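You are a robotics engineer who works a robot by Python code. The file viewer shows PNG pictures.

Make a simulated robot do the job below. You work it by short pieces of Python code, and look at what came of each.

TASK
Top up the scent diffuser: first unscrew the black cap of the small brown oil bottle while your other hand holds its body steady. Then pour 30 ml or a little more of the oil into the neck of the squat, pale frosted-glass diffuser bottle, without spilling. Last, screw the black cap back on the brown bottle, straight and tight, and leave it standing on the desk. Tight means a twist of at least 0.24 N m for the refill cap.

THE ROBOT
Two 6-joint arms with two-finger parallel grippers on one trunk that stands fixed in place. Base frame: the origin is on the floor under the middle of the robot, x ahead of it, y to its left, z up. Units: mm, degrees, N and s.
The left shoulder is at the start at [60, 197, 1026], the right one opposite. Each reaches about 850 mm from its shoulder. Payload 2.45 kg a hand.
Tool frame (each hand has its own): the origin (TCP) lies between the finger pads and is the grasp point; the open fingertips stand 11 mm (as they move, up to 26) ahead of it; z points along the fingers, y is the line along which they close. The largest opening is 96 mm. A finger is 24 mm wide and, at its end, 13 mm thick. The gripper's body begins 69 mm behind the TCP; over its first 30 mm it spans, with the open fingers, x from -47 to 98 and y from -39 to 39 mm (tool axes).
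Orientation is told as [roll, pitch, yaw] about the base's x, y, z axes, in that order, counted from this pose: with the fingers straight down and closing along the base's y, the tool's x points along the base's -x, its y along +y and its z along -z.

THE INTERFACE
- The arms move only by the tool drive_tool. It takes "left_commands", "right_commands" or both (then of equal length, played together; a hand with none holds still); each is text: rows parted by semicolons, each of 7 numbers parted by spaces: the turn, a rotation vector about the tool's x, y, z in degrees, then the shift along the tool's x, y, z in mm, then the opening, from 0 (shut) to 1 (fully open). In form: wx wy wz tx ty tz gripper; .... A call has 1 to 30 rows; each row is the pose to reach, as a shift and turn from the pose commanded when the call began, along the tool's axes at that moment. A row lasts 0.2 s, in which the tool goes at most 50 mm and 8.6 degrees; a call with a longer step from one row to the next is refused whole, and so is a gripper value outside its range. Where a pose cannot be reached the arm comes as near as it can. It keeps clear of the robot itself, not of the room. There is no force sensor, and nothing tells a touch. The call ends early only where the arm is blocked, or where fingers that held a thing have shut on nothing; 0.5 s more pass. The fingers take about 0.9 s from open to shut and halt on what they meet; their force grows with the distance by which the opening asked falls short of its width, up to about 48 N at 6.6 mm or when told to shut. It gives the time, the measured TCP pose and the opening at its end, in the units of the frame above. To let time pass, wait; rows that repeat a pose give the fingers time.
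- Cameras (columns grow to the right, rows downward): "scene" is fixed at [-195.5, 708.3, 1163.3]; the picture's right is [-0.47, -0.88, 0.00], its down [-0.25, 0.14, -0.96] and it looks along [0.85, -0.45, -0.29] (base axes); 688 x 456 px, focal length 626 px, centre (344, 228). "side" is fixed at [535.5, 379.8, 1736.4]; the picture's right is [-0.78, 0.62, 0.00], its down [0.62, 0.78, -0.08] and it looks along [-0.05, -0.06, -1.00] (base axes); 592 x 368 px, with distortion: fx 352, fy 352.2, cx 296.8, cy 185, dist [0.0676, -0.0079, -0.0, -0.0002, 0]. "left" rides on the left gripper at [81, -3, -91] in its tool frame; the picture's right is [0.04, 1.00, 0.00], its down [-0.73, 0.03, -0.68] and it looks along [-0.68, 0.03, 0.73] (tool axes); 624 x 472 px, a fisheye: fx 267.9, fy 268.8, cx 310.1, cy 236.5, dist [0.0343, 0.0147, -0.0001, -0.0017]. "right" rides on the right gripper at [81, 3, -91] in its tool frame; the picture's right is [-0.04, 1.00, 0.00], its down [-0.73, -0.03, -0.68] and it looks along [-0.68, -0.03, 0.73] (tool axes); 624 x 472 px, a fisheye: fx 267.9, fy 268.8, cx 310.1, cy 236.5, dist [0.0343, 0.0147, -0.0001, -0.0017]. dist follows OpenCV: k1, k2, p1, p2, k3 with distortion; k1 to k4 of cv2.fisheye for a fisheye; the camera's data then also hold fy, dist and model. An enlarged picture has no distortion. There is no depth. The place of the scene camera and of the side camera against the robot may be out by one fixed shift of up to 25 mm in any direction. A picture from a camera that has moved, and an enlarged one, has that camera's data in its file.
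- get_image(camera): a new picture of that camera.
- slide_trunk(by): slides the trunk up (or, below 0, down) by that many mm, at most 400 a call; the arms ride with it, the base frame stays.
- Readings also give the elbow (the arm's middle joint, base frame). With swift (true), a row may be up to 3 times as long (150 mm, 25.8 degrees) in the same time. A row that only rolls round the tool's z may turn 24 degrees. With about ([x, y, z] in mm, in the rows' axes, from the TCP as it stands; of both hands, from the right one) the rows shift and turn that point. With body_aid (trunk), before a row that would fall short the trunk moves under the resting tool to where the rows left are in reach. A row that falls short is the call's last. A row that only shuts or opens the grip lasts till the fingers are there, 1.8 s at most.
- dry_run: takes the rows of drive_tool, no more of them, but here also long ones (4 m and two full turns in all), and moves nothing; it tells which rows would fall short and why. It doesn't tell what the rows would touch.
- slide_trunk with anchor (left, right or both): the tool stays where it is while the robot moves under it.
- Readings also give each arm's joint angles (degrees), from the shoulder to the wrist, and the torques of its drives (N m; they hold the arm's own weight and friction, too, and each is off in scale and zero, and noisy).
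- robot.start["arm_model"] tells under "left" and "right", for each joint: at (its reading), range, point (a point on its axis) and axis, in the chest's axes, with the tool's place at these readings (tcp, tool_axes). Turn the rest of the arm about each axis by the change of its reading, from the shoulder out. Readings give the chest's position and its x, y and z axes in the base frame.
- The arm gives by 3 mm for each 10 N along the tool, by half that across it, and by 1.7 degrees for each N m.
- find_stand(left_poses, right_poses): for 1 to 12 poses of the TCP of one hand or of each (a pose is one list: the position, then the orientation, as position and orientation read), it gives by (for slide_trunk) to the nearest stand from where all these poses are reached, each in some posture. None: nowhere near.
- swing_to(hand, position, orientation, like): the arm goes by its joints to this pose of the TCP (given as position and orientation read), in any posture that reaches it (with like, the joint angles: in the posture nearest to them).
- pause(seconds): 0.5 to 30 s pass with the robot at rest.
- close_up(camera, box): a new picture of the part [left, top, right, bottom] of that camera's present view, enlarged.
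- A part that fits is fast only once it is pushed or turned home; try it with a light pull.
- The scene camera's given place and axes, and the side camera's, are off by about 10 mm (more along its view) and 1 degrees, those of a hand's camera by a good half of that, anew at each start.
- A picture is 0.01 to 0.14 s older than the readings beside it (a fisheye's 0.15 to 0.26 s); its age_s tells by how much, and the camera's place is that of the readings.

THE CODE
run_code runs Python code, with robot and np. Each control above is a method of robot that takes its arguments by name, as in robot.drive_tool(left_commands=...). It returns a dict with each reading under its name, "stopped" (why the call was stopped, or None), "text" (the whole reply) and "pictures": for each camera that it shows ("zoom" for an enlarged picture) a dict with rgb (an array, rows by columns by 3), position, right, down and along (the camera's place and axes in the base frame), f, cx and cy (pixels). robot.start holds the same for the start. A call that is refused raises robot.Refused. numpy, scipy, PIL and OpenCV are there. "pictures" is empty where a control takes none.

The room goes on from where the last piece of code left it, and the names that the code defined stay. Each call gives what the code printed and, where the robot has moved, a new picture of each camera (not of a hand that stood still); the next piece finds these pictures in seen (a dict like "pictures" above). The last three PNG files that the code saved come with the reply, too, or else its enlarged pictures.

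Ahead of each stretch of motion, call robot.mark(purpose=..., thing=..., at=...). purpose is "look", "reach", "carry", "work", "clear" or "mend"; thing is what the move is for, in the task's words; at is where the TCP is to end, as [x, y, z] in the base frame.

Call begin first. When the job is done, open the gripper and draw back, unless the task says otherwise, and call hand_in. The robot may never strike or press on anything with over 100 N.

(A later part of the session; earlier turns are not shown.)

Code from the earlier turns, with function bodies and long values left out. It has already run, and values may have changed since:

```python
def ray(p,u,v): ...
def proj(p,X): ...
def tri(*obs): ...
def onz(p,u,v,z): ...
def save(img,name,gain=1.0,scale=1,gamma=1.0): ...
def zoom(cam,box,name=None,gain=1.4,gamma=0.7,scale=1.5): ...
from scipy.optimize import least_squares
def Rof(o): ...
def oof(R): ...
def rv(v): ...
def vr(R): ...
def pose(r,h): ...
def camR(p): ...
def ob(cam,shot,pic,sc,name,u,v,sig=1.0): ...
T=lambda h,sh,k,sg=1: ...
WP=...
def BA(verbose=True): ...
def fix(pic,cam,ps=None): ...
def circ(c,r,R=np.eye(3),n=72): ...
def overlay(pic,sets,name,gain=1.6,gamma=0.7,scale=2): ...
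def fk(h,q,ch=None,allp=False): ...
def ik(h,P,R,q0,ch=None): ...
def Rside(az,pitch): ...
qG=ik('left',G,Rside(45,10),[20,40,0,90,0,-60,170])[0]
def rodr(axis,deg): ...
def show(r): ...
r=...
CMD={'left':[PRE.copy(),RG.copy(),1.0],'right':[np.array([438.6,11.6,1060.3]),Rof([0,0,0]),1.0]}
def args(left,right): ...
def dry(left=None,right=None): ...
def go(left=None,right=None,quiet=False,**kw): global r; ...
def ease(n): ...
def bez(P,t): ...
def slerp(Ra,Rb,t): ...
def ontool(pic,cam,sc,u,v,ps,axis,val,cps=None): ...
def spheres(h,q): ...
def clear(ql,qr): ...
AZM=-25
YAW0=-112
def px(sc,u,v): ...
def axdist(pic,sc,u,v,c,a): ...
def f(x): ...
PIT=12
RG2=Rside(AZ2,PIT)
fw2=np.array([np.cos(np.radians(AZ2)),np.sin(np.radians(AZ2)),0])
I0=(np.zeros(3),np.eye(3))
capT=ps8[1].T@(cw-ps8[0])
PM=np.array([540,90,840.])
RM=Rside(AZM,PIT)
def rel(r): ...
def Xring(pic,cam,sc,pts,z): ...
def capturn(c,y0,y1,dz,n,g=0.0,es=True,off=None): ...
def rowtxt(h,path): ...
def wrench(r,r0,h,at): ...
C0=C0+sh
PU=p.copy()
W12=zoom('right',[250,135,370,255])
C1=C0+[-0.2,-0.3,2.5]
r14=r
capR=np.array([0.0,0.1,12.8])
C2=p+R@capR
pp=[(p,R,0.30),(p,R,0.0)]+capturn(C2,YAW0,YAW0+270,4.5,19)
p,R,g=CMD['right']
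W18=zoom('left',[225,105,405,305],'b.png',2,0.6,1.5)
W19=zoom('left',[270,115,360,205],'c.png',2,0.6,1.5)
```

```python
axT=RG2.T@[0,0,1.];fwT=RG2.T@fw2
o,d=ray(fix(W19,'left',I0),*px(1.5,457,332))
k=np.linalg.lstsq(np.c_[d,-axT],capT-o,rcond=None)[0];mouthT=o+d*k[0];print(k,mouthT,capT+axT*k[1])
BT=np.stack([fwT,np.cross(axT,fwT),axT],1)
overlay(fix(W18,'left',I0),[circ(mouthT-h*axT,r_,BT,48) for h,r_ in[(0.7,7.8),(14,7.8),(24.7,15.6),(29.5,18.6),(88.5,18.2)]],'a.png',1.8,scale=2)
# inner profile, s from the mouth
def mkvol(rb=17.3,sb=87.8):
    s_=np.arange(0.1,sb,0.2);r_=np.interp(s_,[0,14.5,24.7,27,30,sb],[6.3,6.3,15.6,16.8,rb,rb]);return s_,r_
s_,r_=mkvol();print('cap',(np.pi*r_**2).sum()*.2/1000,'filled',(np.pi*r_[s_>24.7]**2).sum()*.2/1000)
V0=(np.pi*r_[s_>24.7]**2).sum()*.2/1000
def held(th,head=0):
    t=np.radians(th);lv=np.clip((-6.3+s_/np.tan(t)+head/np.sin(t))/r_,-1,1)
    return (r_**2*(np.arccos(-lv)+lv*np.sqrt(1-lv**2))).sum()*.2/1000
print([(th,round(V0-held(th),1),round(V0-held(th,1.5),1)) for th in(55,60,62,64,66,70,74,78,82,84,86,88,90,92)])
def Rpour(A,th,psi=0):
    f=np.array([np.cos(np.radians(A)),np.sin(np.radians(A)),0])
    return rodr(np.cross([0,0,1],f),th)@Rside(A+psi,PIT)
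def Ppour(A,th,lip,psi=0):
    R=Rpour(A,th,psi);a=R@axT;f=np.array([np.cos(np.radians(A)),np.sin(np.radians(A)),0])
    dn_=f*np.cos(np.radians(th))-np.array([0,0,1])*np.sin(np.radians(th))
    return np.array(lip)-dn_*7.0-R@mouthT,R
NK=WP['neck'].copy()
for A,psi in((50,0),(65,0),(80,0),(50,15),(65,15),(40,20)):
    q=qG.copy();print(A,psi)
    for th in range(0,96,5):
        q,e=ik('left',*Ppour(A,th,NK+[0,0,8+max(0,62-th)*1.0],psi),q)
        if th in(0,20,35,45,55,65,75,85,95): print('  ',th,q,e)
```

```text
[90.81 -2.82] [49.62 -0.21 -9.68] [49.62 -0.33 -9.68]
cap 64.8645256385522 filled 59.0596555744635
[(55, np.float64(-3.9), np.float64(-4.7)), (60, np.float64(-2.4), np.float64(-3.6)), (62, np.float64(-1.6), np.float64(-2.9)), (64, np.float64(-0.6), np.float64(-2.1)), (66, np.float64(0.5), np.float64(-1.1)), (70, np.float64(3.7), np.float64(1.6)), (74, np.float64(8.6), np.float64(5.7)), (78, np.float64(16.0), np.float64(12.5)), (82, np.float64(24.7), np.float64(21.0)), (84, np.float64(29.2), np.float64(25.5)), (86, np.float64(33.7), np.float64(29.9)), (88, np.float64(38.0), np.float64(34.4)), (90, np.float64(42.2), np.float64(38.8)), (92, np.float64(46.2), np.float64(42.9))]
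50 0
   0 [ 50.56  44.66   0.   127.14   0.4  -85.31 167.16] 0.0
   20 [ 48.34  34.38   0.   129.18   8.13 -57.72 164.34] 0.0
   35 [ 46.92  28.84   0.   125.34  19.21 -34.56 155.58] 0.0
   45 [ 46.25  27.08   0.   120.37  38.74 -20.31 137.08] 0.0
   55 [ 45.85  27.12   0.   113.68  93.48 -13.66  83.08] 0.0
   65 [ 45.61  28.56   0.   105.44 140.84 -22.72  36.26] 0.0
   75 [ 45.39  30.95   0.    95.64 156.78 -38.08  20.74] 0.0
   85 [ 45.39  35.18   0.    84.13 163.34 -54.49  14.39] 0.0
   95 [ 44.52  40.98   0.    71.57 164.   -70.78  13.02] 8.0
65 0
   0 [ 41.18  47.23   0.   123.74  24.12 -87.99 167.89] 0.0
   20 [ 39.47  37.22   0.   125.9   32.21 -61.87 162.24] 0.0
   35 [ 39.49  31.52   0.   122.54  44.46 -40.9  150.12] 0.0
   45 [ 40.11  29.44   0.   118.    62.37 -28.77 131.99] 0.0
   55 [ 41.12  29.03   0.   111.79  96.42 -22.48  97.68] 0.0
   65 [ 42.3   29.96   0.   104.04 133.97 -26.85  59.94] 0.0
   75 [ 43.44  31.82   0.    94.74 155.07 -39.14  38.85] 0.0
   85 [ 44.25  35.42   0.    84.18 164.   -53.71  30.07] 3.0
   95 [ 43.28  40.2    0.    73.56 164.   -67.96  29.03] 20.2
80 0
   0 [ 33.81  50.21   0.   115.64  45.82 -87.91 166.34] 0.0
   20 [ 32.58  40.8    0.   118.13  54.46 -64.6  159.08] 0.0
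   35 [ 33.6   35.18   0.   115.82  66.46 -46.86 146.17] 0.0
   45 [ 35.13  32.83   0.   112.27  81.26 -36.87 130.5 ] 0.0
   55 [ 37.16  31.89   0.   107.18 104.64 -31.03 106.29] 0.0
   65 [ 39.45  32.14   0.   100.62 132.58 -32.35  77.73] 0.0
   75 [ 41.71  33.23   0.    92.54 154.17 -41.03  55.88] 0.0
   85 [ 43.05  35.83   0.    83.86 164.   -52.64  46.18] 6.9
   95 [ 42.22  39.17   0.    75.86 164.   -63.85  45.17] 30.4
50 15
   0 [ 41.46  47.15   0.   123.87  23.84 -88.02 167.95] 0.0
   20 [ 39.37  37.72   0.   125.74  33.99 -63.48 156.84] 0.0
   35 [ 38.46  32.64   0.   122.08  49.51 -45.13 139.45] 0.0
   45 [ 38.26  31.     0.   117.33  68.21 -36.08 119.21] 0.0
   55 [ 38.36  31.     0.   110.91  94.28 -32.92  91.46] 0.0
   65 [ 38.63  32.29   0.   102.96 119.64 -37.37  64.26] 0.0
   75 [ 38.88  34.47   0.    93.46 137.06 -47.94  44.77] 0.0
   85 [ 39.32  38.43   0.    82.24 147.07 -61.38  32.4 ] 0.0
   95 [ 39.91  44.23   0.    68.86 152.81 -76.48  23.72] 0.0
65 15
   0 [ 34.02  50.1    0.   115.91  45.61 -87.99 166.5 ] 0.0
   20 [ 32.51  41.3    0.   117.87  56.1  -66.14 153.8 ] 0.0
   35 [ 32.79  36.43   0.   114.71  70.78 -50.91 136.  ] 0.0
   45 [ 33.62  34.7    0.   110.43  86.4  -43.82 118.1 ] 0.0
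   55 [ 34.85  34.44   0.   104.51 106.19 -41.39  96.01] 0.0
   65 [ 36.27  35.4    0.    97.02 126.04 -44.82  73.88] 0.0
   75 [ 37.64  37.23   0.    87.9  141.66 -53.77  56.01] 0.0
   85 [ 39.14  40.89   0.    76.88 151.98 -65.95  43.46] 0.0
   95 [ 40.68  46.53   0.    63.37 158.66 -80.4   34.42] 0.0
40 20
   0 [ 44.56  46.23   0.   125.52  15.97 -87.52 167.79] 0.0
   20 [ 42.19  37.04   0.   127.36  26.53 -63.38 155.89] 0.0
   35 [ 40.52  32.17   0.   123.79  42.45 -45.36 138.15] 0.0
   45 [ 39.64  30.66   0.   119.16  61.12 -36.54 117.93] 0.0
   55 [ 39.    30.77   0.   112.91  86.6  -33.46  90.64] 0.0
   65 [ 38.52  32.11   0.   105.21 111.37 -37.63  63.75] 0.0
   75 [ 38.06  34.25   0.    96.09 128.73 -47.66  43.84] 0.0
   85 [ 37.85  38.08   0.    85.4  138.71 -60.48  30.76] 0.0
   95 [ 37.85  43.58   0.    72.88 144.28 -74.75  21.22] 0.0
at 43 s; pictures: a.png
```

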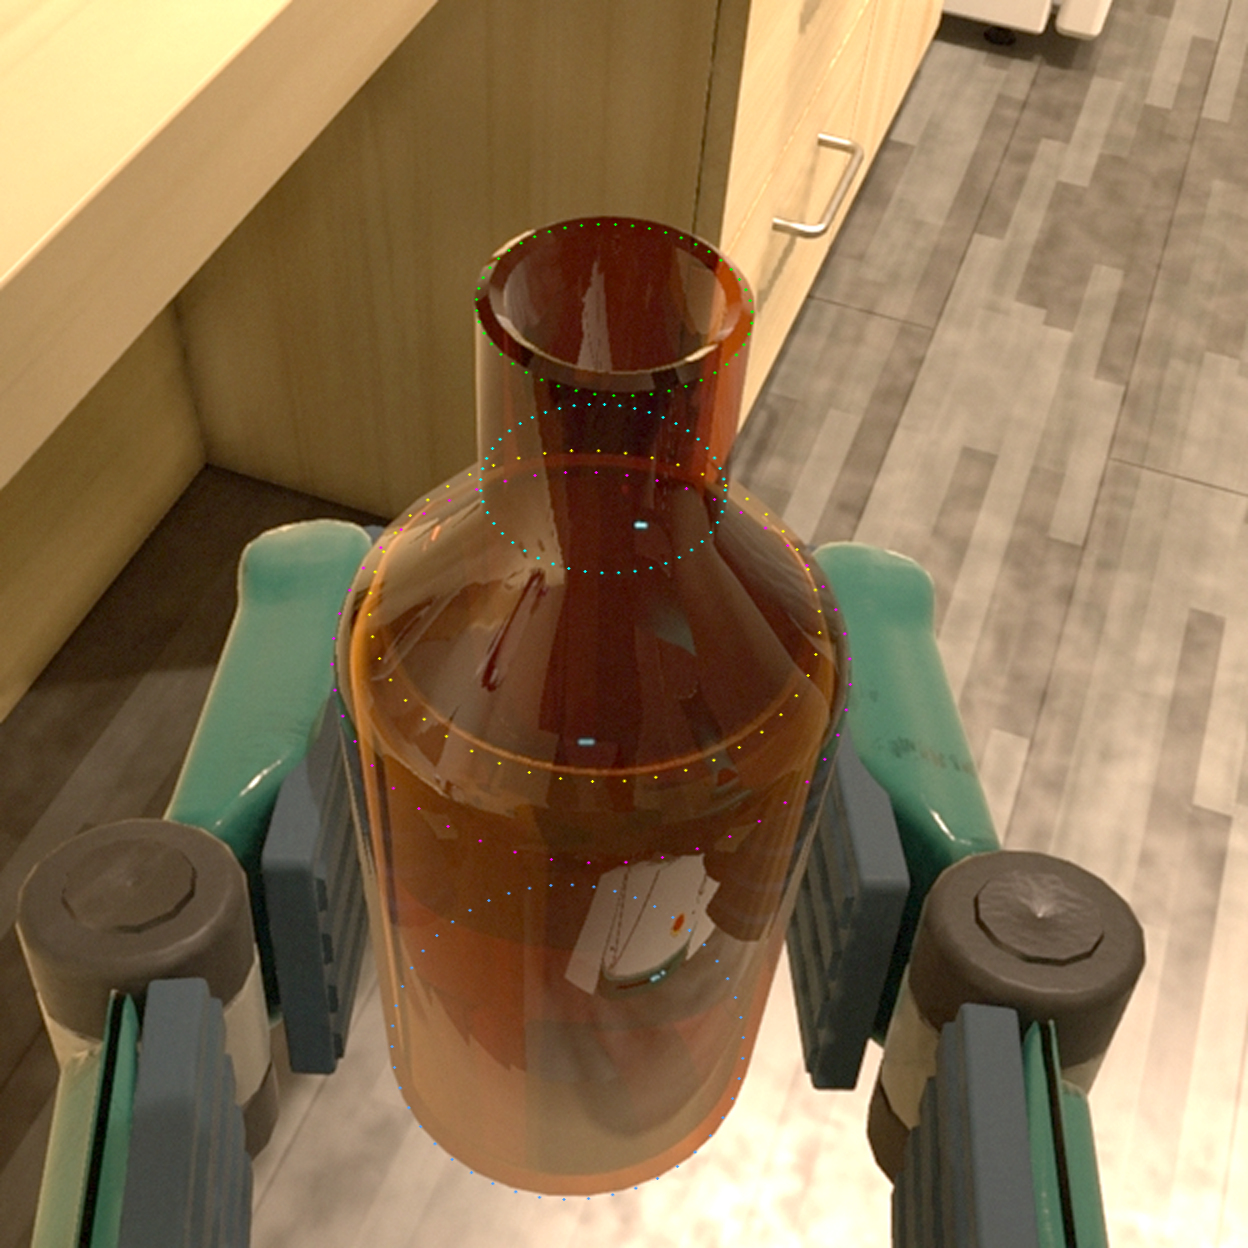

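```python
ZD=zoom('scene',[108,360,224,438])
fD=fix(ZD,'scene')
overlay(fD,[circ([NK[0],NK[1],z],r_,n=60) for z,r_ in[(751.3,26.8),(758.3,24.0),(NK[2]-0.8,10.1),(796.5,25),(802,10.5)]],'a.png',2.5)
DP=np.array([(0,NK[2]+.5),(9.5,NK[2]+.5),(10.3,NK[2]-.5),(10.3,803),(23,799),(26,796.5),(27,793),(27,751),(400,751)])
pts=[circ(mouthT-h*axT,np.interp(h,[0,.7,14,25,29.5,89],[7.1,7.8,7.8,17.3,18.7,18.7]),BT,36) for h in np.r_[0,.7,np.arange(2,34,1.5),np.arange(35,90,6)]]
pts.append(np.array([[x,sg*y,z] for sg in(1,-1) for x in np.linspace(-13,13,7) for y in(17,22,27,32) for z in np.linspace(-20,26,12)]))
pts.append(np.array([[x,sg*39,z] for sg in(1,-1) for x in(-14,14) for z in(-28,-16)]+[[-47,y,z] for y in(-22,22) for z in(-75,-125)]))
HP=np.vstack(pts)
def dclear(P,R):
    W=P+HP@R.T;Q=np.c_[np.hypot(W[:,0]-NK[0],W[:,1]-NK[1]),W[:,2]];best=np.full(len(Q),1e9)
    for a_,b_ in zip(DP,DP[1:]):
        t=np.clip((Q-a_)@(b_-a_)/((b_-a_)@(b_-a_)),0,1);best=np.minimum(best,np.linalg.norm(Q-a_-t[:,None]*(b_-a_),axis=1))
    ins=Q[:,1]<np.interp(Q[:,0],DP[:,0]+np.arange(len(DP))*1e-6,DP[:,1]);best[ins]*=-1
    return round(best.min(),1)
AP,PSI=50,15;fp=np.array([np.cos(np.radians(AP)),np.sin(np.radians(AP)),0])
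from scipy.interpolate import PchipInterpolator as PC_
TH=[0,30,48,56,62,66,70,74,78,82,95]
UP=PC_(TH,[70,48,28,18,12.5,9.5,7.5,6,5,4.3,4]);BK=PC_(TH,[70,40,17,8,4.5,3.7,3.7,3.7,3.7,3.7,3.7])
OFF=np.zeros(3)
def PP(th): return Ppour(AP,th,NK+OFF+[0,0,float(UP(th))]-fp*float(BK(th)),PSI)
print([(th,dclear(*PP(th))) for th in(0,15,30,40,48,52,56,60,62,64,66,68,70,74,78,82,86,90)])
def carry(n=30):
    P1,R1=PP(48);out=[]
    u=np.arange(1,n+1)/n;v=np.minimum(1,np.minimum(u-.5/n,1-u+.5/n)/.25);T_=np.cumsum(np.sin(v*np.pi/2)**2*.9+.1*v);T_/=T_[-1]
    for t in T_:
        a=np.sin(min(1,t/.85)*np.pi/2);b=np.clip((t-.5)/.5,0,1)**1.5
        out.append((bez([PM,[535,260,845],[400,440,870],P1],t),rodr(np.cross([0,0,1],fp),48*b)@Rside(AZM+(AP+PSI-AZM)*a,PIT),0.0))
    return out
L=carry();ql=np.array(r['left_joint angles']);qr=np.array(r['right_joint angles']);last=(PM,RM)
for l in L:
    ql,e=ik('left',l[0],l[1],ql);print(l[0],ql,e,clear(ql,qr),dclear(l[0],l[1]),np.linalg.norm(l[0]-last[0]).round(),np.linalg.norm(vr(l[1]@last[1].T)).round(1));last=l
```

```text
[(0, np.float64(30.7)), (15, np.float64(29.2)), (30, np.float64(20.4)), (40, np.float64(12.5)), (48, np.float64(7.6)), (52, np.float64(5.9)), (56, np.float64(4.8)), (60, np.float64(2.2)), (62, np.float64(1.5)), (64, np.float64(1.0)), (66, np.float64(0.8)), (68, np.float64(1.0)), (70, np.float64(1.3)), (74, np.float64(2.1)), (78, np.float64(2.4)), (82, np.float64(2.2)), (86, np.float64(2.5)), (90, np.float64(2.8))]
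[539.99  90.37 840.01] [  6.74  57.34   0.   133.01 -25.09 -79.65 156.07] 0.0 (133, 2, 2, 67) 73.6 0.0 0.1
[539.91  92.78 840.08] [  6.72  57.37   0.   133.27 -24.33 -80.22 156.  ] 0.0 (133, 2, 2, 68) 73.3 2.0 0.8
[539.64  98.64 840.27] [  6.63  57.43   0.   133.87 -22.47 -81.6  155.87] 0.0 (134, 2, 2, 69) 72.8 6.0 1.9
[538.93 108.86 840.63] [  6.42  57.55   0.   134.86 -19.24 -83.99 155.82] 0.0 (136, 2, 2, 73) 70.0 10.0 3.3
[537.4  123.64 841.22] [  6.03  57.76   0.   136.15 -14.56 -87.34 156.14] 0.0 (137, 1, 2, 77) 66.1 15.0 4.8
[534.64 142.44 842.05] [  5.41  58.05   0.   137.51  -8.54 -91.33 157.16] 0.0 (136, 1, 2, 84) 63.0 19.0 6.0
[530.43 164.06 843.11] [  4.6   58.35   0.   138.7   -1.56 -95.33 159.03] 0.0 (134, 1, 2, 92) 58.3 22.0 6.8
[524.9  186.86 844.27] [  3.76  58.58   0.   139.55   5.8  -98.72 161.59] 0.0 (132, 1, 2, 101) 54.8 23.0 7.0
[518.38 209.58 845.44] [   3.1    58.65    0.    140.04   12.98 -101.2   164.44] 0.0 (129, 1, 2, 111) 56.0 24.0 6.8
[510.99 232.18 846.56] [   2.73   58.56    0.    140.21   19.74 -102.81  167.28] 0.0 (128, 1, 2, 122) 57.1 24.0 6.6
[502.88 254.62 847.57] [   2.74   58.29    0.    140.16   25.88 -103.73  169.88] 0.0 (129, 1, 2, 133) 58.1 24.0 6.3
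[494.16 276.86 848.42] [   3.21   57.83    0.    139.94   31.22 -104.1   172.  ] 0.2 (132, 1, 2, 146) 59.0 24.0 5.9
[484.97 298.85 849.06] [   4.37   56.73    0.    139.62   35.17 -103.42  172.  ] 4.9 (137, 1, 2, 157) 59.6 24.0 5.6
[475.43 320.54 849.42] [   5.69   55.59    0.    139.15   38.79 -102.52  172.  ] 8.4 (143, 1, 2, 169) 60.0 24.0 5.1
[465.67 341.89 849.45] [   7.28   54.49    0.    138.61   41.81 -101.64  172.  ] 10.9 (150, 1, 2, 183) 60.0 23.0 4.7
[455.83 362.86 849.11] [  8.94  52.58   0.   138.36  44.44 -99.23 172.  ] 11.3 (158, 1, 2, 199) 59.2 23.0 4.4
[446.03 383.39 848.33] [ 10.89  50.21   0.   138.4   46.3  -95.97 172.  ] 9.1 (167, 1, 2, 218) 57.7 23.0 4.4
[436.41 403.46 847.06] [ 13.29  47.73   0.   138.64  47.11 -92.49 172.  ] 4.7 (179, 1, 2, 239) 55.6 22.0 4.4
[427.08 423.01 845.24] [ 16.04  45.03   0.   138.87  47.09 -88.42 171.28] 0.0 (191, 1, 2, 260) 52.9 22.0 4.4
[418.18 441.99 842.82] [ 18.86  41.51   0.   138.42  47.36 -82.28 167.69] 0.0 (203, 1, 2, 282) 49.8 21.0 4.5
[409.85 460.36 839.74] [ 21.89  38.03   0.   137.51  47.65 -75.42 163.25] 0.0 (215, 1, 2, 304) 46.1 20.0 4.7
[402.2  478.09 835.95] [ 25.09  34.76   0.   136.02  48.27 -67.85 157.94] 0.0 (227, 1, 2, 327) 42.0 20.0 4.9
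[395.37 495.11 831.4 ] [ 28.41  31.89   0.   133.84  49.59 -59.66 151.63] 0.0 (241, 1, 2, 351) 37.4 19.0 5.2
[389.77 510.56 826.33] [ 31.43  29.83   0.   130.88  52.55 -51.66 144.22] 0.0 (252, 0, 0, 374) 32.6 17.0 5.3
[385.67 523.43 821.28] [ 33.84  28.75   0.   127.51  57.37 -44.97 135.96] 0.0 (252, 0, 0, 395) 27.9 14.0 4.8
[383.01 533.17 816.87] [ 35.57  28.42   0.   124.33  63.11 -40.19 127.77] 0.0 (252, 0, 0, 411) 18.1 11.0 3.9
[381.47 539.71 813.58] [ 36.68  28.47   0.   121.86  68.31 -37.31 121.  ] 0.0 (252, 0, 0, 422) 11.9 7.0 2.8
[380.71 543.39 811.6 ] [ 37.29  28.61   0.   120.34  71.79 -35.86 116.66] 0.0 (252, 0, 0, 428) 8.8 4.0 1.6
[380.42 544.88 810.77] [ 37.53  28.69   0.   119.69  73.32 -35.32 114.79] 0.0 (252, 0, 0, 431) 7.7 2.0 0.7
[380.38 545.11 810.64] [ 37.57  28.71   0.   119.59  73.56 -35.24 114.49] 0.0 (252, 0, 0, 432) 7.6 0.0 0.1
at 43 s; pictures: a.png
```

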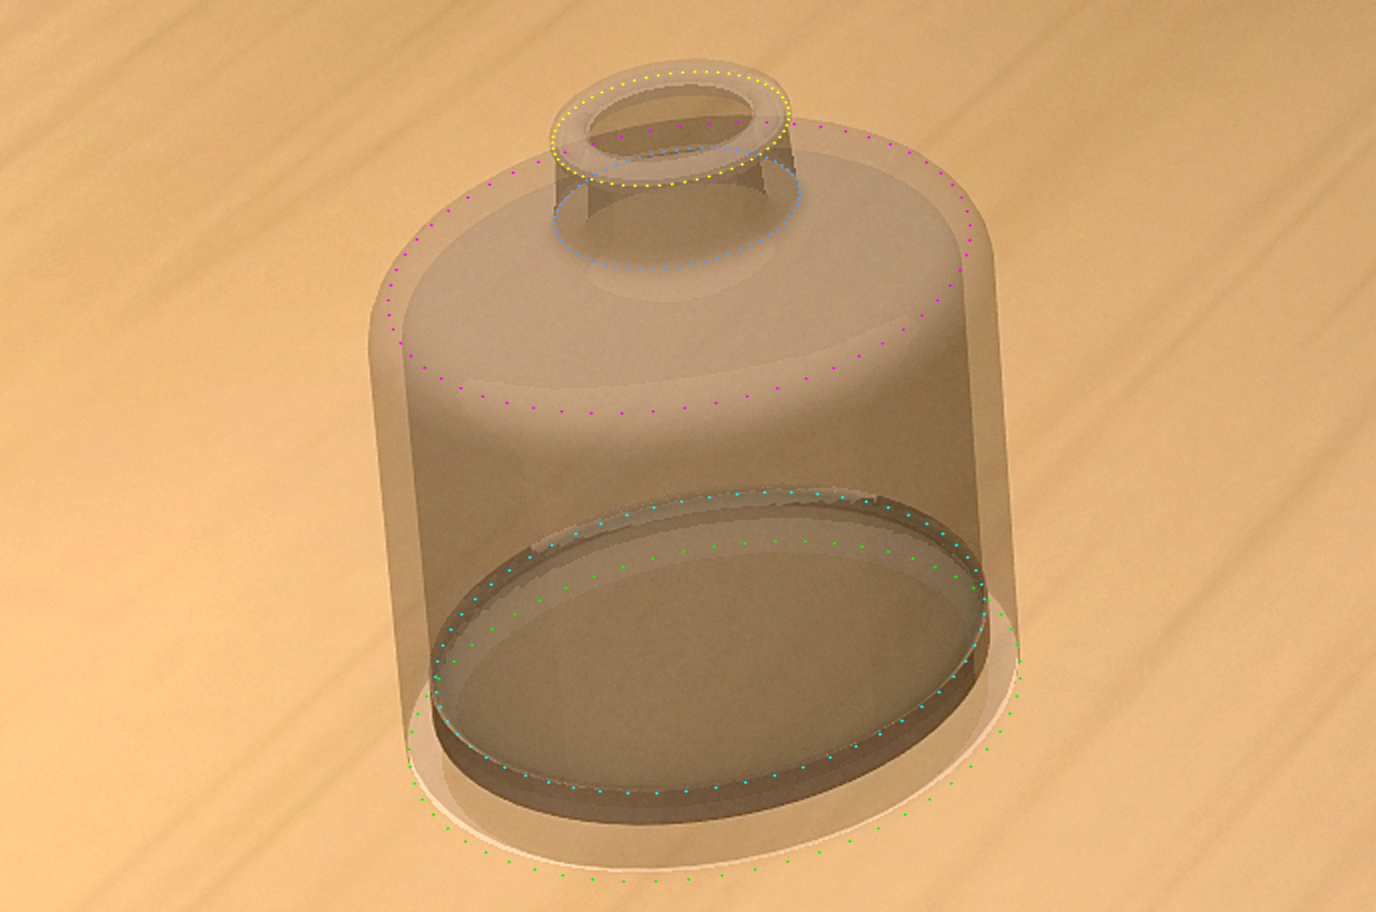

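```python
UP=PC_(TH,[70,48,29,19,13.8,11.3,9,6.8,5.5,4.8,4.3]);BK=PC_(TH,[70,40,19,8.5,4.7,3.7,3.7,3.7,3.7,3.7,3.7])
print([(th,float(dclear(*PP(th)))) for th in(48,52,56,60,62,64,66,68,70,74,78,82,86,90)])
def prof(n,ramp=.25):
    u=np.arange(1,n+1)/n;v=np.minimum(1,np.minimum(u-.5/n,1-u+.5/n)/ramp);T_=np.cumsum(np.sin(v*np.pi/2)**2*.7+.3*v);return T_/T_[-1]
def cpose(t):
    P1,R1=PP(48);b=np.clip((t-.5)/.5,0,1)**1.5
    return (bez([PM,[545,260,845],[420,450,875],P1],t),rodr(np.cross([0,0,1],fp),48*b)@Rside(AZM+(AP+PSI-AZM)*t,PIT),0.0)
L=[cpose(t) for t in prof(28)];ql=np.array(r['left_joint angles']);last=(PM,RM);Q=[]
for l in L:
    q_,e=ik('left',l[0],l[1],ql);Q.append(np.r_[q_,e,min(clear(q_,qr)[::3]),dclear(l[0],l[1]),np.linalg.norm(vr(l[1]@last[1].T)),np.abs(q_-ql).max()]);last=l;ql=q_
Q=np.array(Q);print(Q.min(0),Q.max(0),sep='\n')
if Q[:,6].max()<170 and Q[:,7].max()<.2 and Q[:,9].min()>7:
    robot.mark(purpose='carry',thing='small brown oil bottle',at=L[-1][0].tolist())
    go(L);r17=r
    S1=zoom('left',[255,70,375,190],'a.png',1.4,0.8,1.5)
    S2=zoom('scene',[110,310,290,440],'b.png',2.3,0.7,2)
    S3=zoom('side',[335,215,425,275],'c.png',1.5,0.7,2)
```

```text
[(48, 9.5), (52, 7.1), (56, 5.5), (60, 3.3), (62, 2.6), (64, 2.2), (66, 2.2), (68, 2.4), (70, 2.5), (74, 2.7), (78, 2.9), (82, 2.7), (86, 2.9), (90, 3.1)]
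[  6.81  26.57   0.   120.06 -25.14 -99.7  114.76   0.    67.     9.5    0.13   0.3 ]
[ 37.47  57.32   0.   145.92  73.43 -35.34 166.9    0.   252.    73.5    6.98  11.2 ]
t 48.6 stopped None
left [379.3, 542.1, 811.9] [-12.7, 30.4, -126.3] w 35.0 q [37.3, 28.3, 0.0, 120.3, 73.2, -35.6, 115.3] tq [-3.28, -11.52, 0.29, -4.64, -0.42, -0.45, -0.04]
right [541.2, 89.6, 954.6] [0.2, -0.3, 157.9] w 20.9 q [-33.6, 60.0, 0.0, 56.1, -16.9, 76.1, -118.3] tq [-4.61, -18.37, -0.65, -5.6, 0.08, -0.3, -0.02]
chest [1.1, -0.2, 1023.8]
left off [ 0.21 -1.48  0.26] [-0.05 -0.15  0.03]
right off [-1.81 -0.01  2.73] [-0.07  0.35 -0.1 ]
at 49 s; pictures: scene, left, side, a.png, b.png, c.png
```

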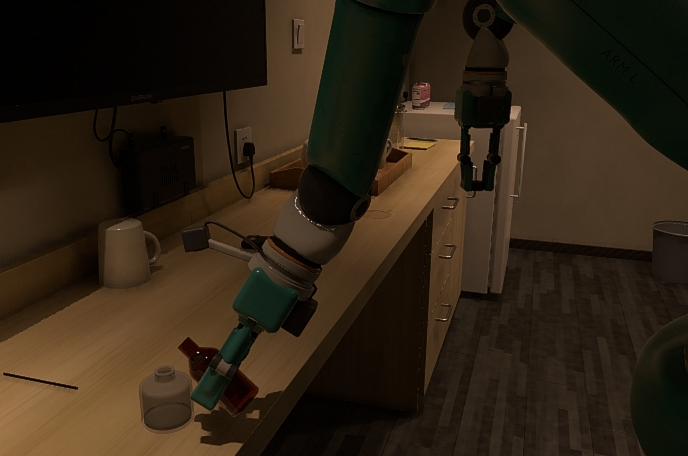

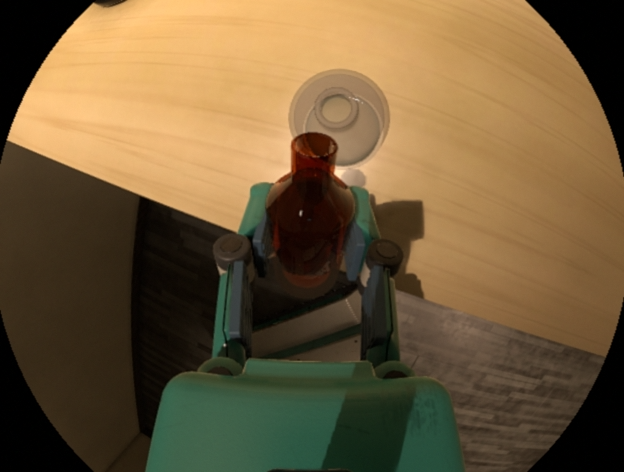

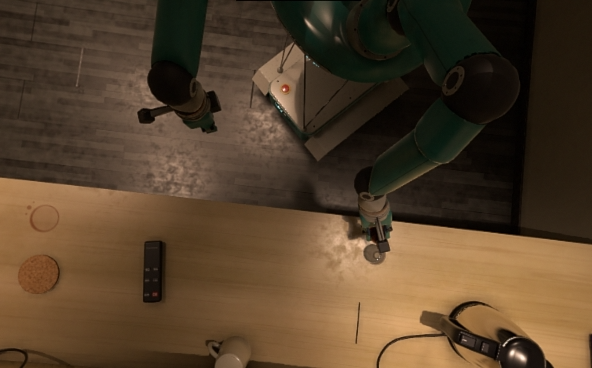

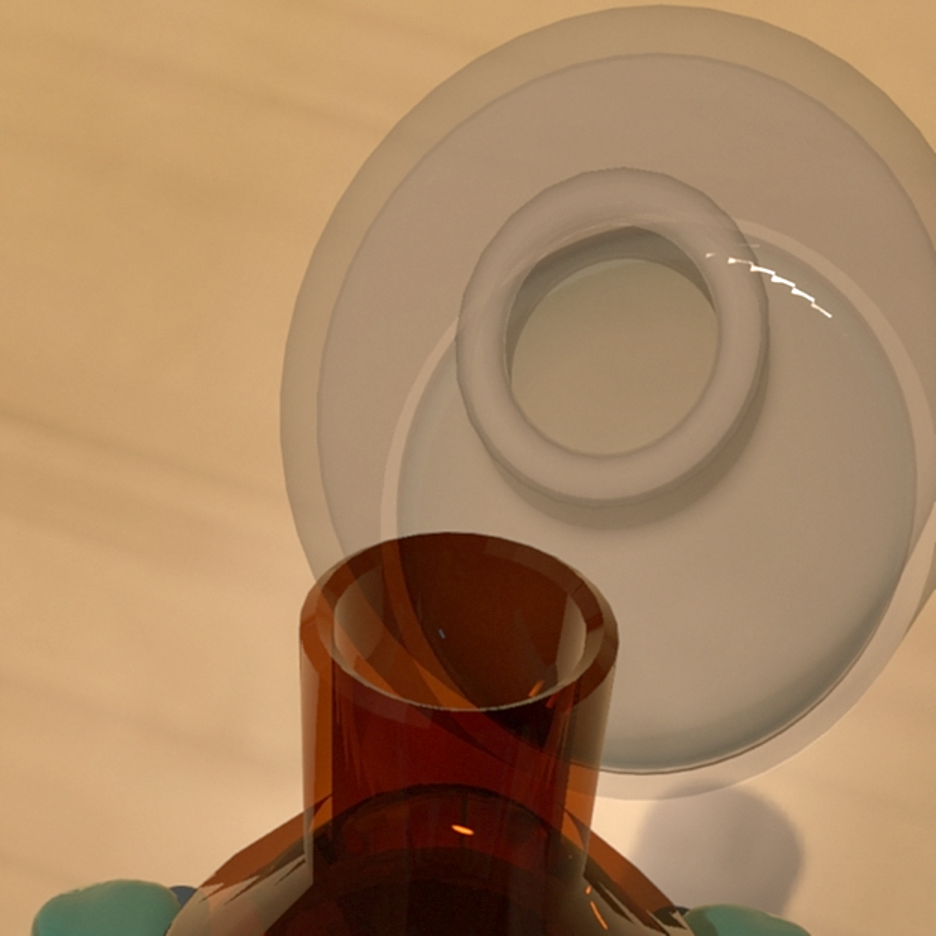

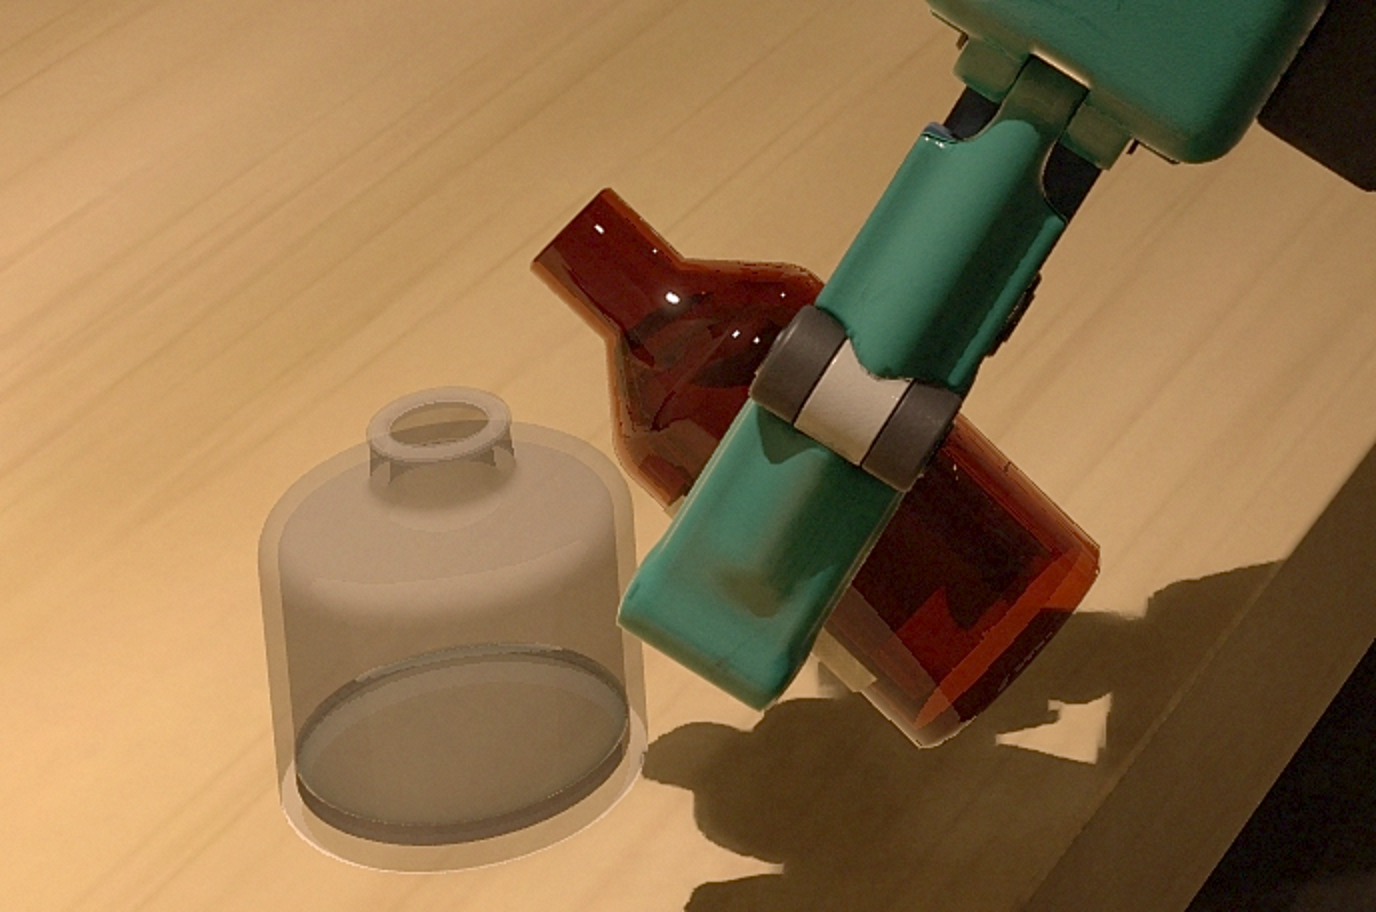

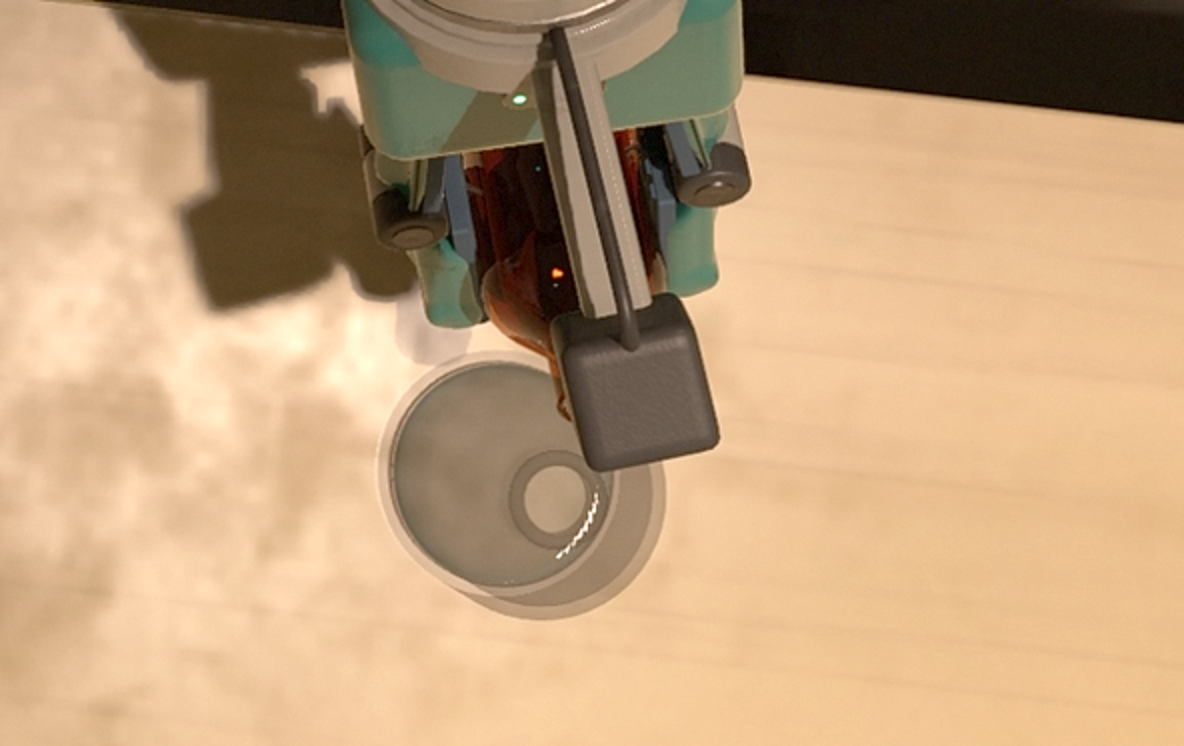

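```python
lat=np.cross([0,0,1],fp)
def lipof(P,R):
    a=R@axT;dn_=-np.array([0,0,1.])+a*a[2];dn_/=np.linalg.norm(dn_);return P+R@mouthT+7*dn_,np.degrees(np.arccos(a[2]))
def locate(r,Sl,uvl,Ss,uvs):
    P,R=pose(r,'left')
    def f(x):
        o,d=ray(fix(Sl,'left',(P+x,R)),*px(1.5,*uvl));o2,d2=ray(fix(Ss,'scene'),*px(2,*uvs))
        return np.r_[np.cross(NK-[0,0,.8]-o,d),np.cross(P+x+R@mouthT-o2,d2)]
    q=least_squares(f,np.zeros(3));lp,th=lipof(P+q.x,R);v=lp-NK
    print('vs reading',q.x,'res',np.linalg.norm(q.fun).round(2),'vs command',P+q.x-CMD['left'][0],'lip fwd/left/up',np.array([v@fp,v@lat,v[2]]),'tilt',round(th,1),'clear',dclear(P+q.x,R))
    return P+q.x,R
Pt,Rt=locate(r17,S1,(612,334),S2,(569,226))
S=[circ(NK-[0,0,.8],10.1),circ(NK-[0,0,.8],7)]+[Pt+circ(mouthT-h*axT,r_,BT,48)@Rt.T for h,r_ in[(0.7,7.8),(29.5,18.6),(88.5,18.2)]]
overlay(fix(S1,'left',(Pt,Rt)),S,'a.png',1.3,.8,1.5);overlay(fix(S2,'scene'),S,'b.png',2.2)
```

```text
vs reading [ 0.61  1.64 -0.1 ] res 0.19 vs command [0.82 0.16 0.16] lip fwd/left/up [-18.38  -0.4   29.21] tilt 47.9 clear 9.0
at 49 s; pictures: a.png, b.png
```

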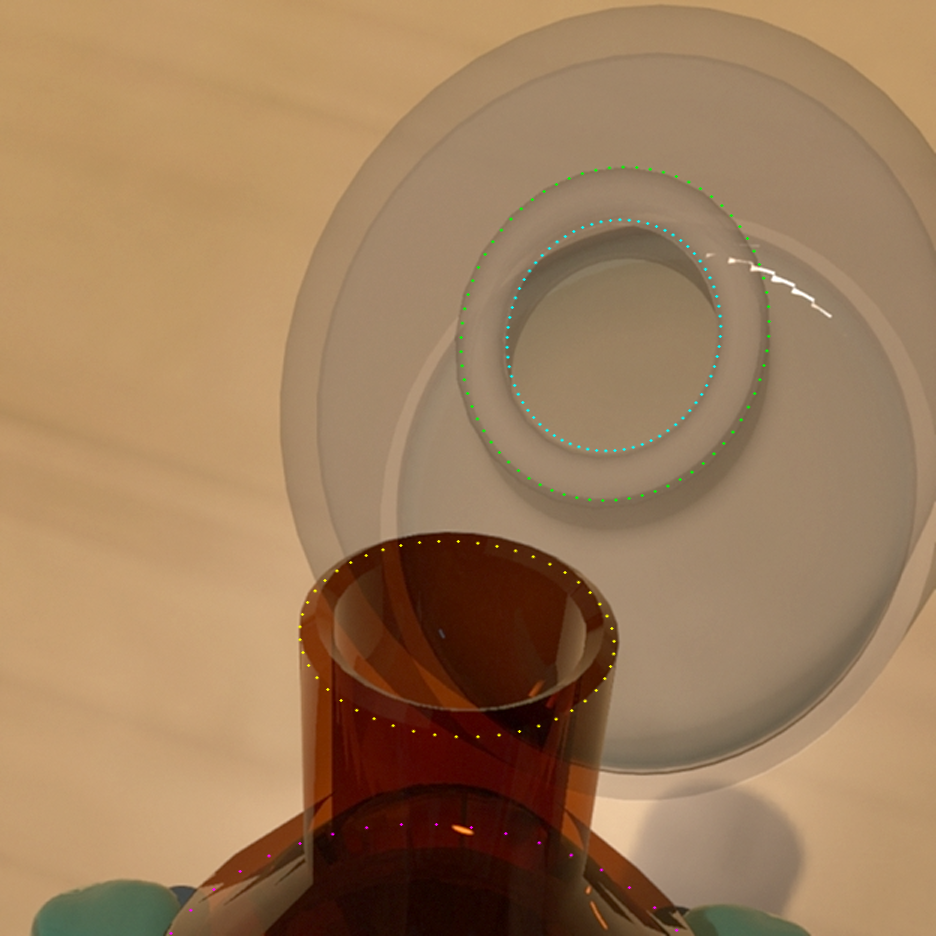

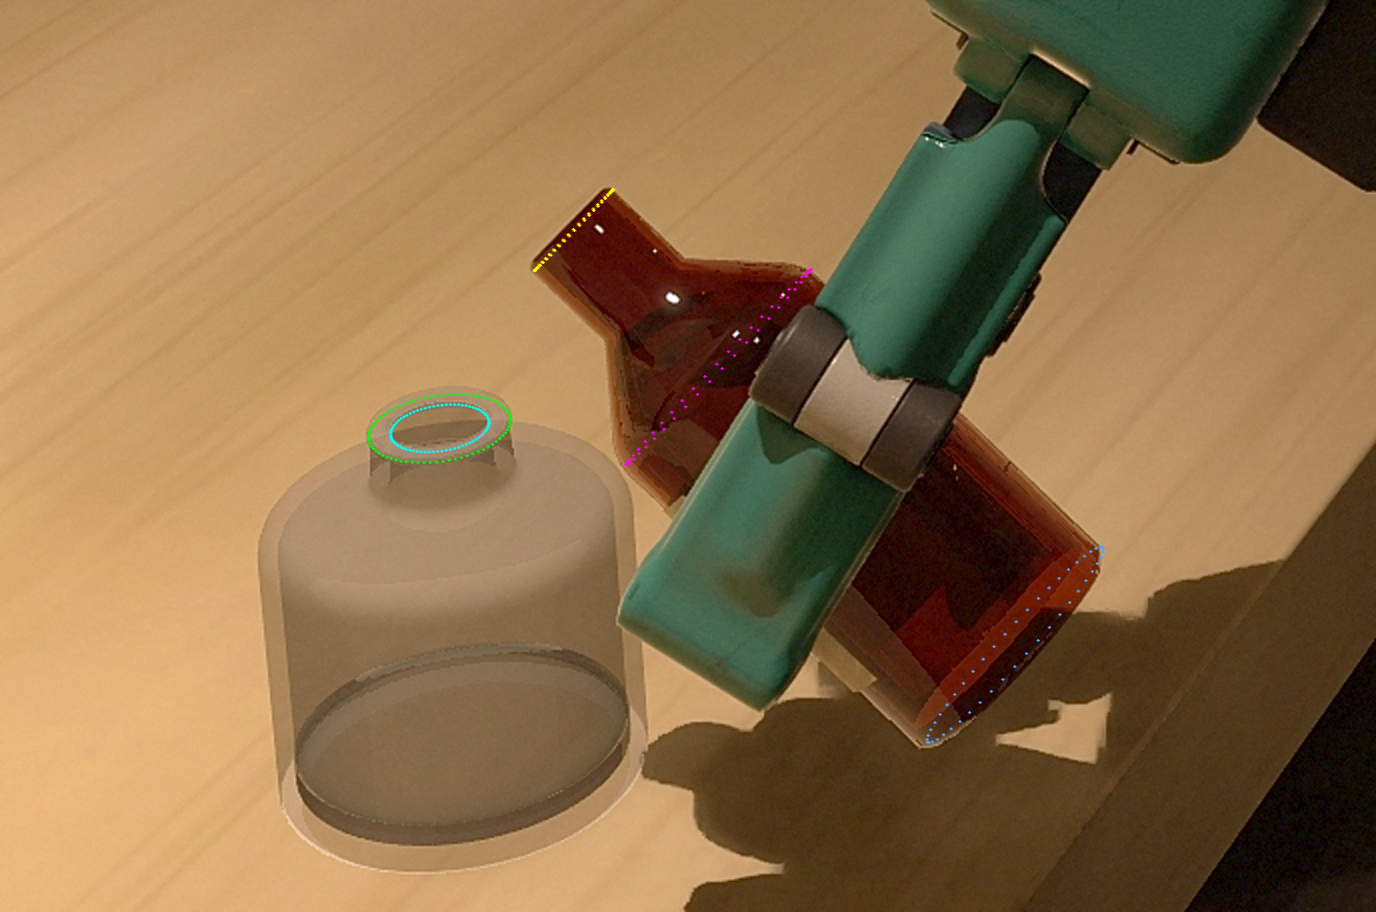

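```python
TILT=48
def tilt_to(th,n,noff=None,hold=0,quiet=True):
    global TILT,OFF
    o0=OFF.copy();o1=o0 if noff is None else np.array(noff,float);L=[]
    for i,t in enumerate(prof(n,.2)):
        OFF=o0+(o1-o0)*min(1,(i+1)/min(n,4));L.append((*PP(TILT+(th-TILT)*t),0.0))
    go(L+[L[-1]]*hold,quiet=quiet);TILT=th
    p,R=pose(r,'left');print('t',r['t'],'off',p-CMD['left'][0],'tilt',lipof(p,R)[1].round(1),'w',r['left_gripper_width'])
def look():
    global S1,S2
    S1=zoom('left',[255,70,375,190],'a.png',1.4,0.8,1.5);S2=zoom('scene',[110,310,290,440],'b.png',2.3,0.7,2)
robot.mark(purpose='work',thing='oil into the neck of the diffuser bottle',at=PP(87)[0].tolist())
tilt_to(62,9,[-.5,0,0]);look()
```

```text
t 51.3 off [-0.84 -0.91  0.09] tilt 62.0 w 35.0
at 52 s; pictures: scene, left, side, a.png, b.png
```

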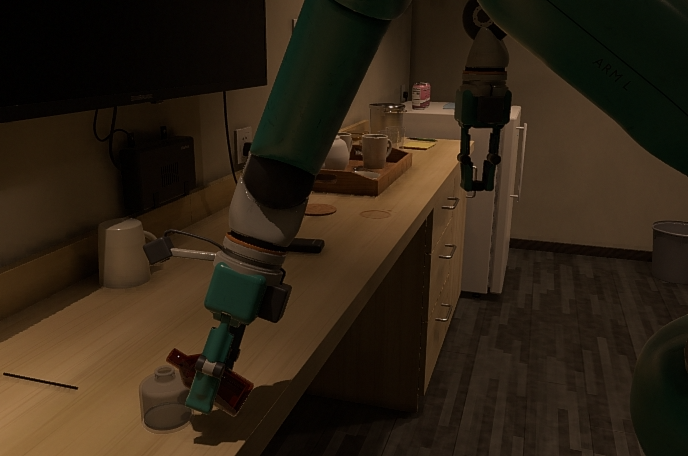

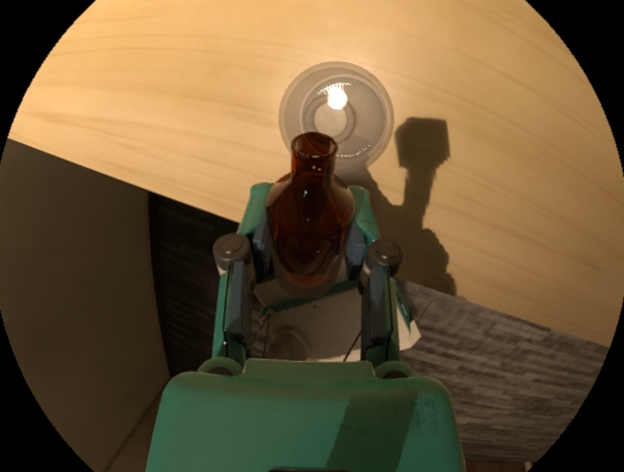

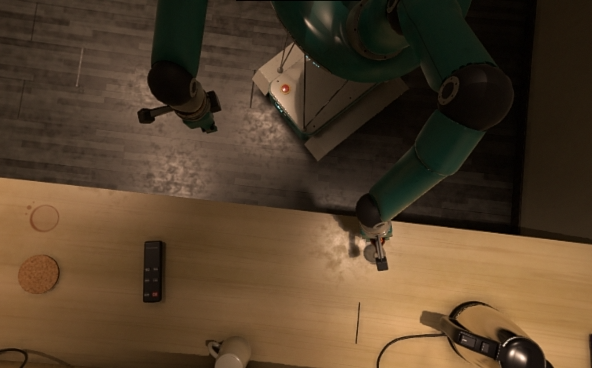

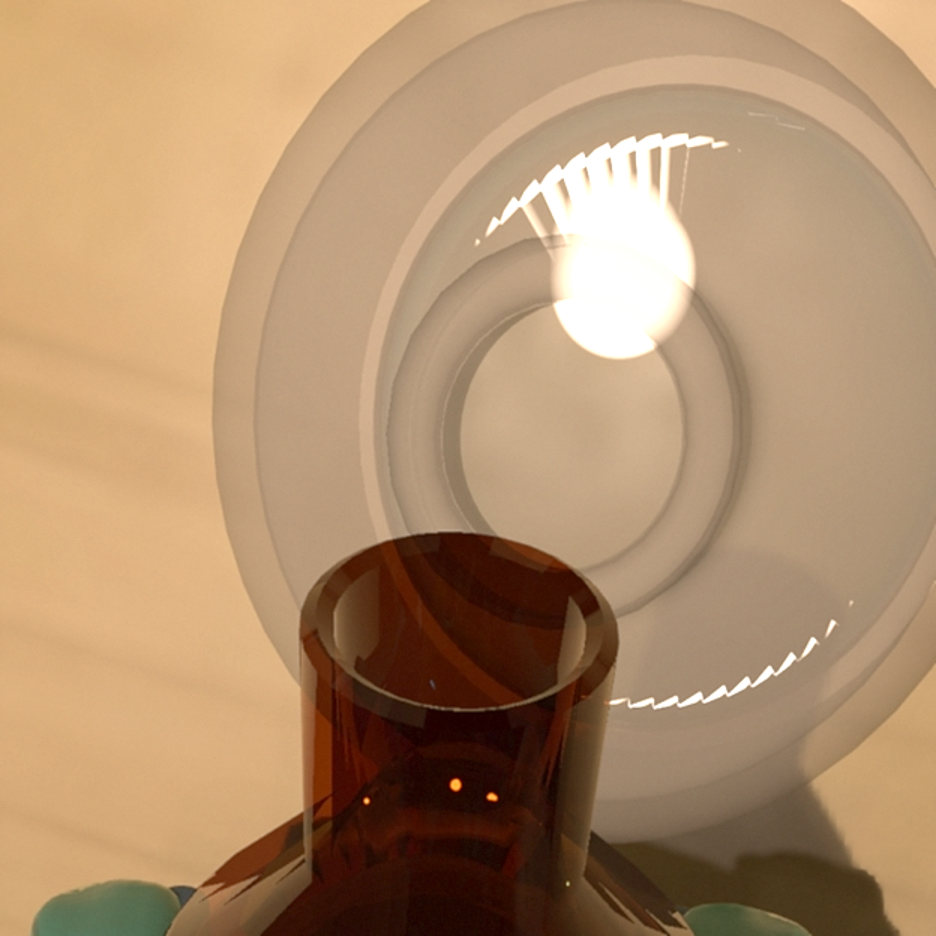

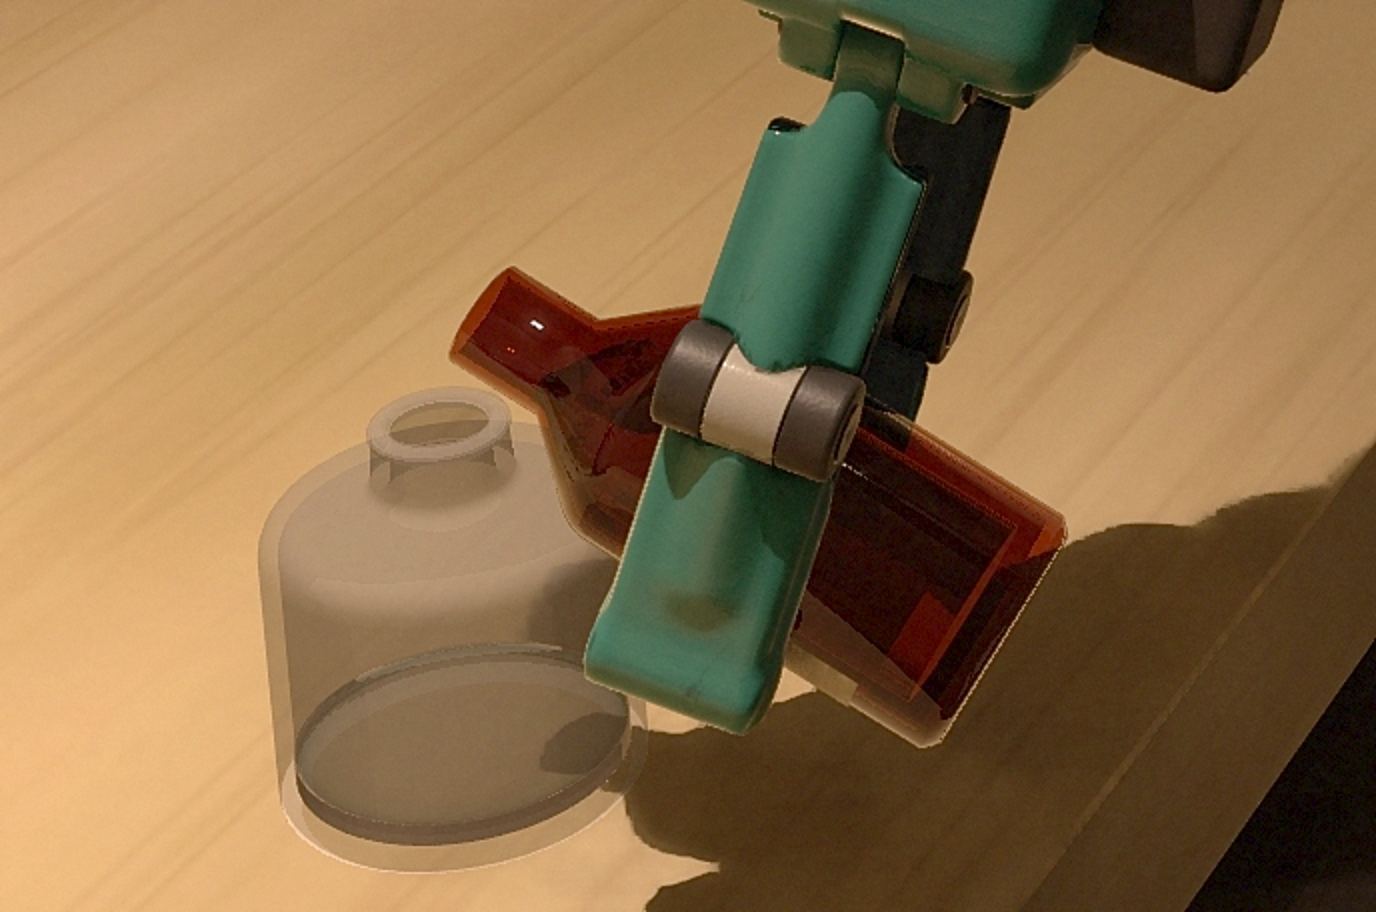

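```python
Pt,Rt=locate(r,S1,(562,428),S2,(482,312))
err=Pt-(CMD['left'][0]-OFF);print('err',err)
if np.linalg.norm(err)<2.5:
    tilt_to(70,12,OFF-err*0.7);look()
```

```text
vs reading [ 0.77  0.63 -0.78] res 0.08 vs command [-0.06 -0.28 -0.69] lip fwd/left/up [-5.28  0.32 13.13] tilt 62.0 clear 2.4
err [-0.56 -0.28 -0.69]
t 54.5 off [ 2.43 -0.43  0.22] tilt 70.3 w 35.0
at 55 s; pictures: scene, left, side, a.png, b.png
```

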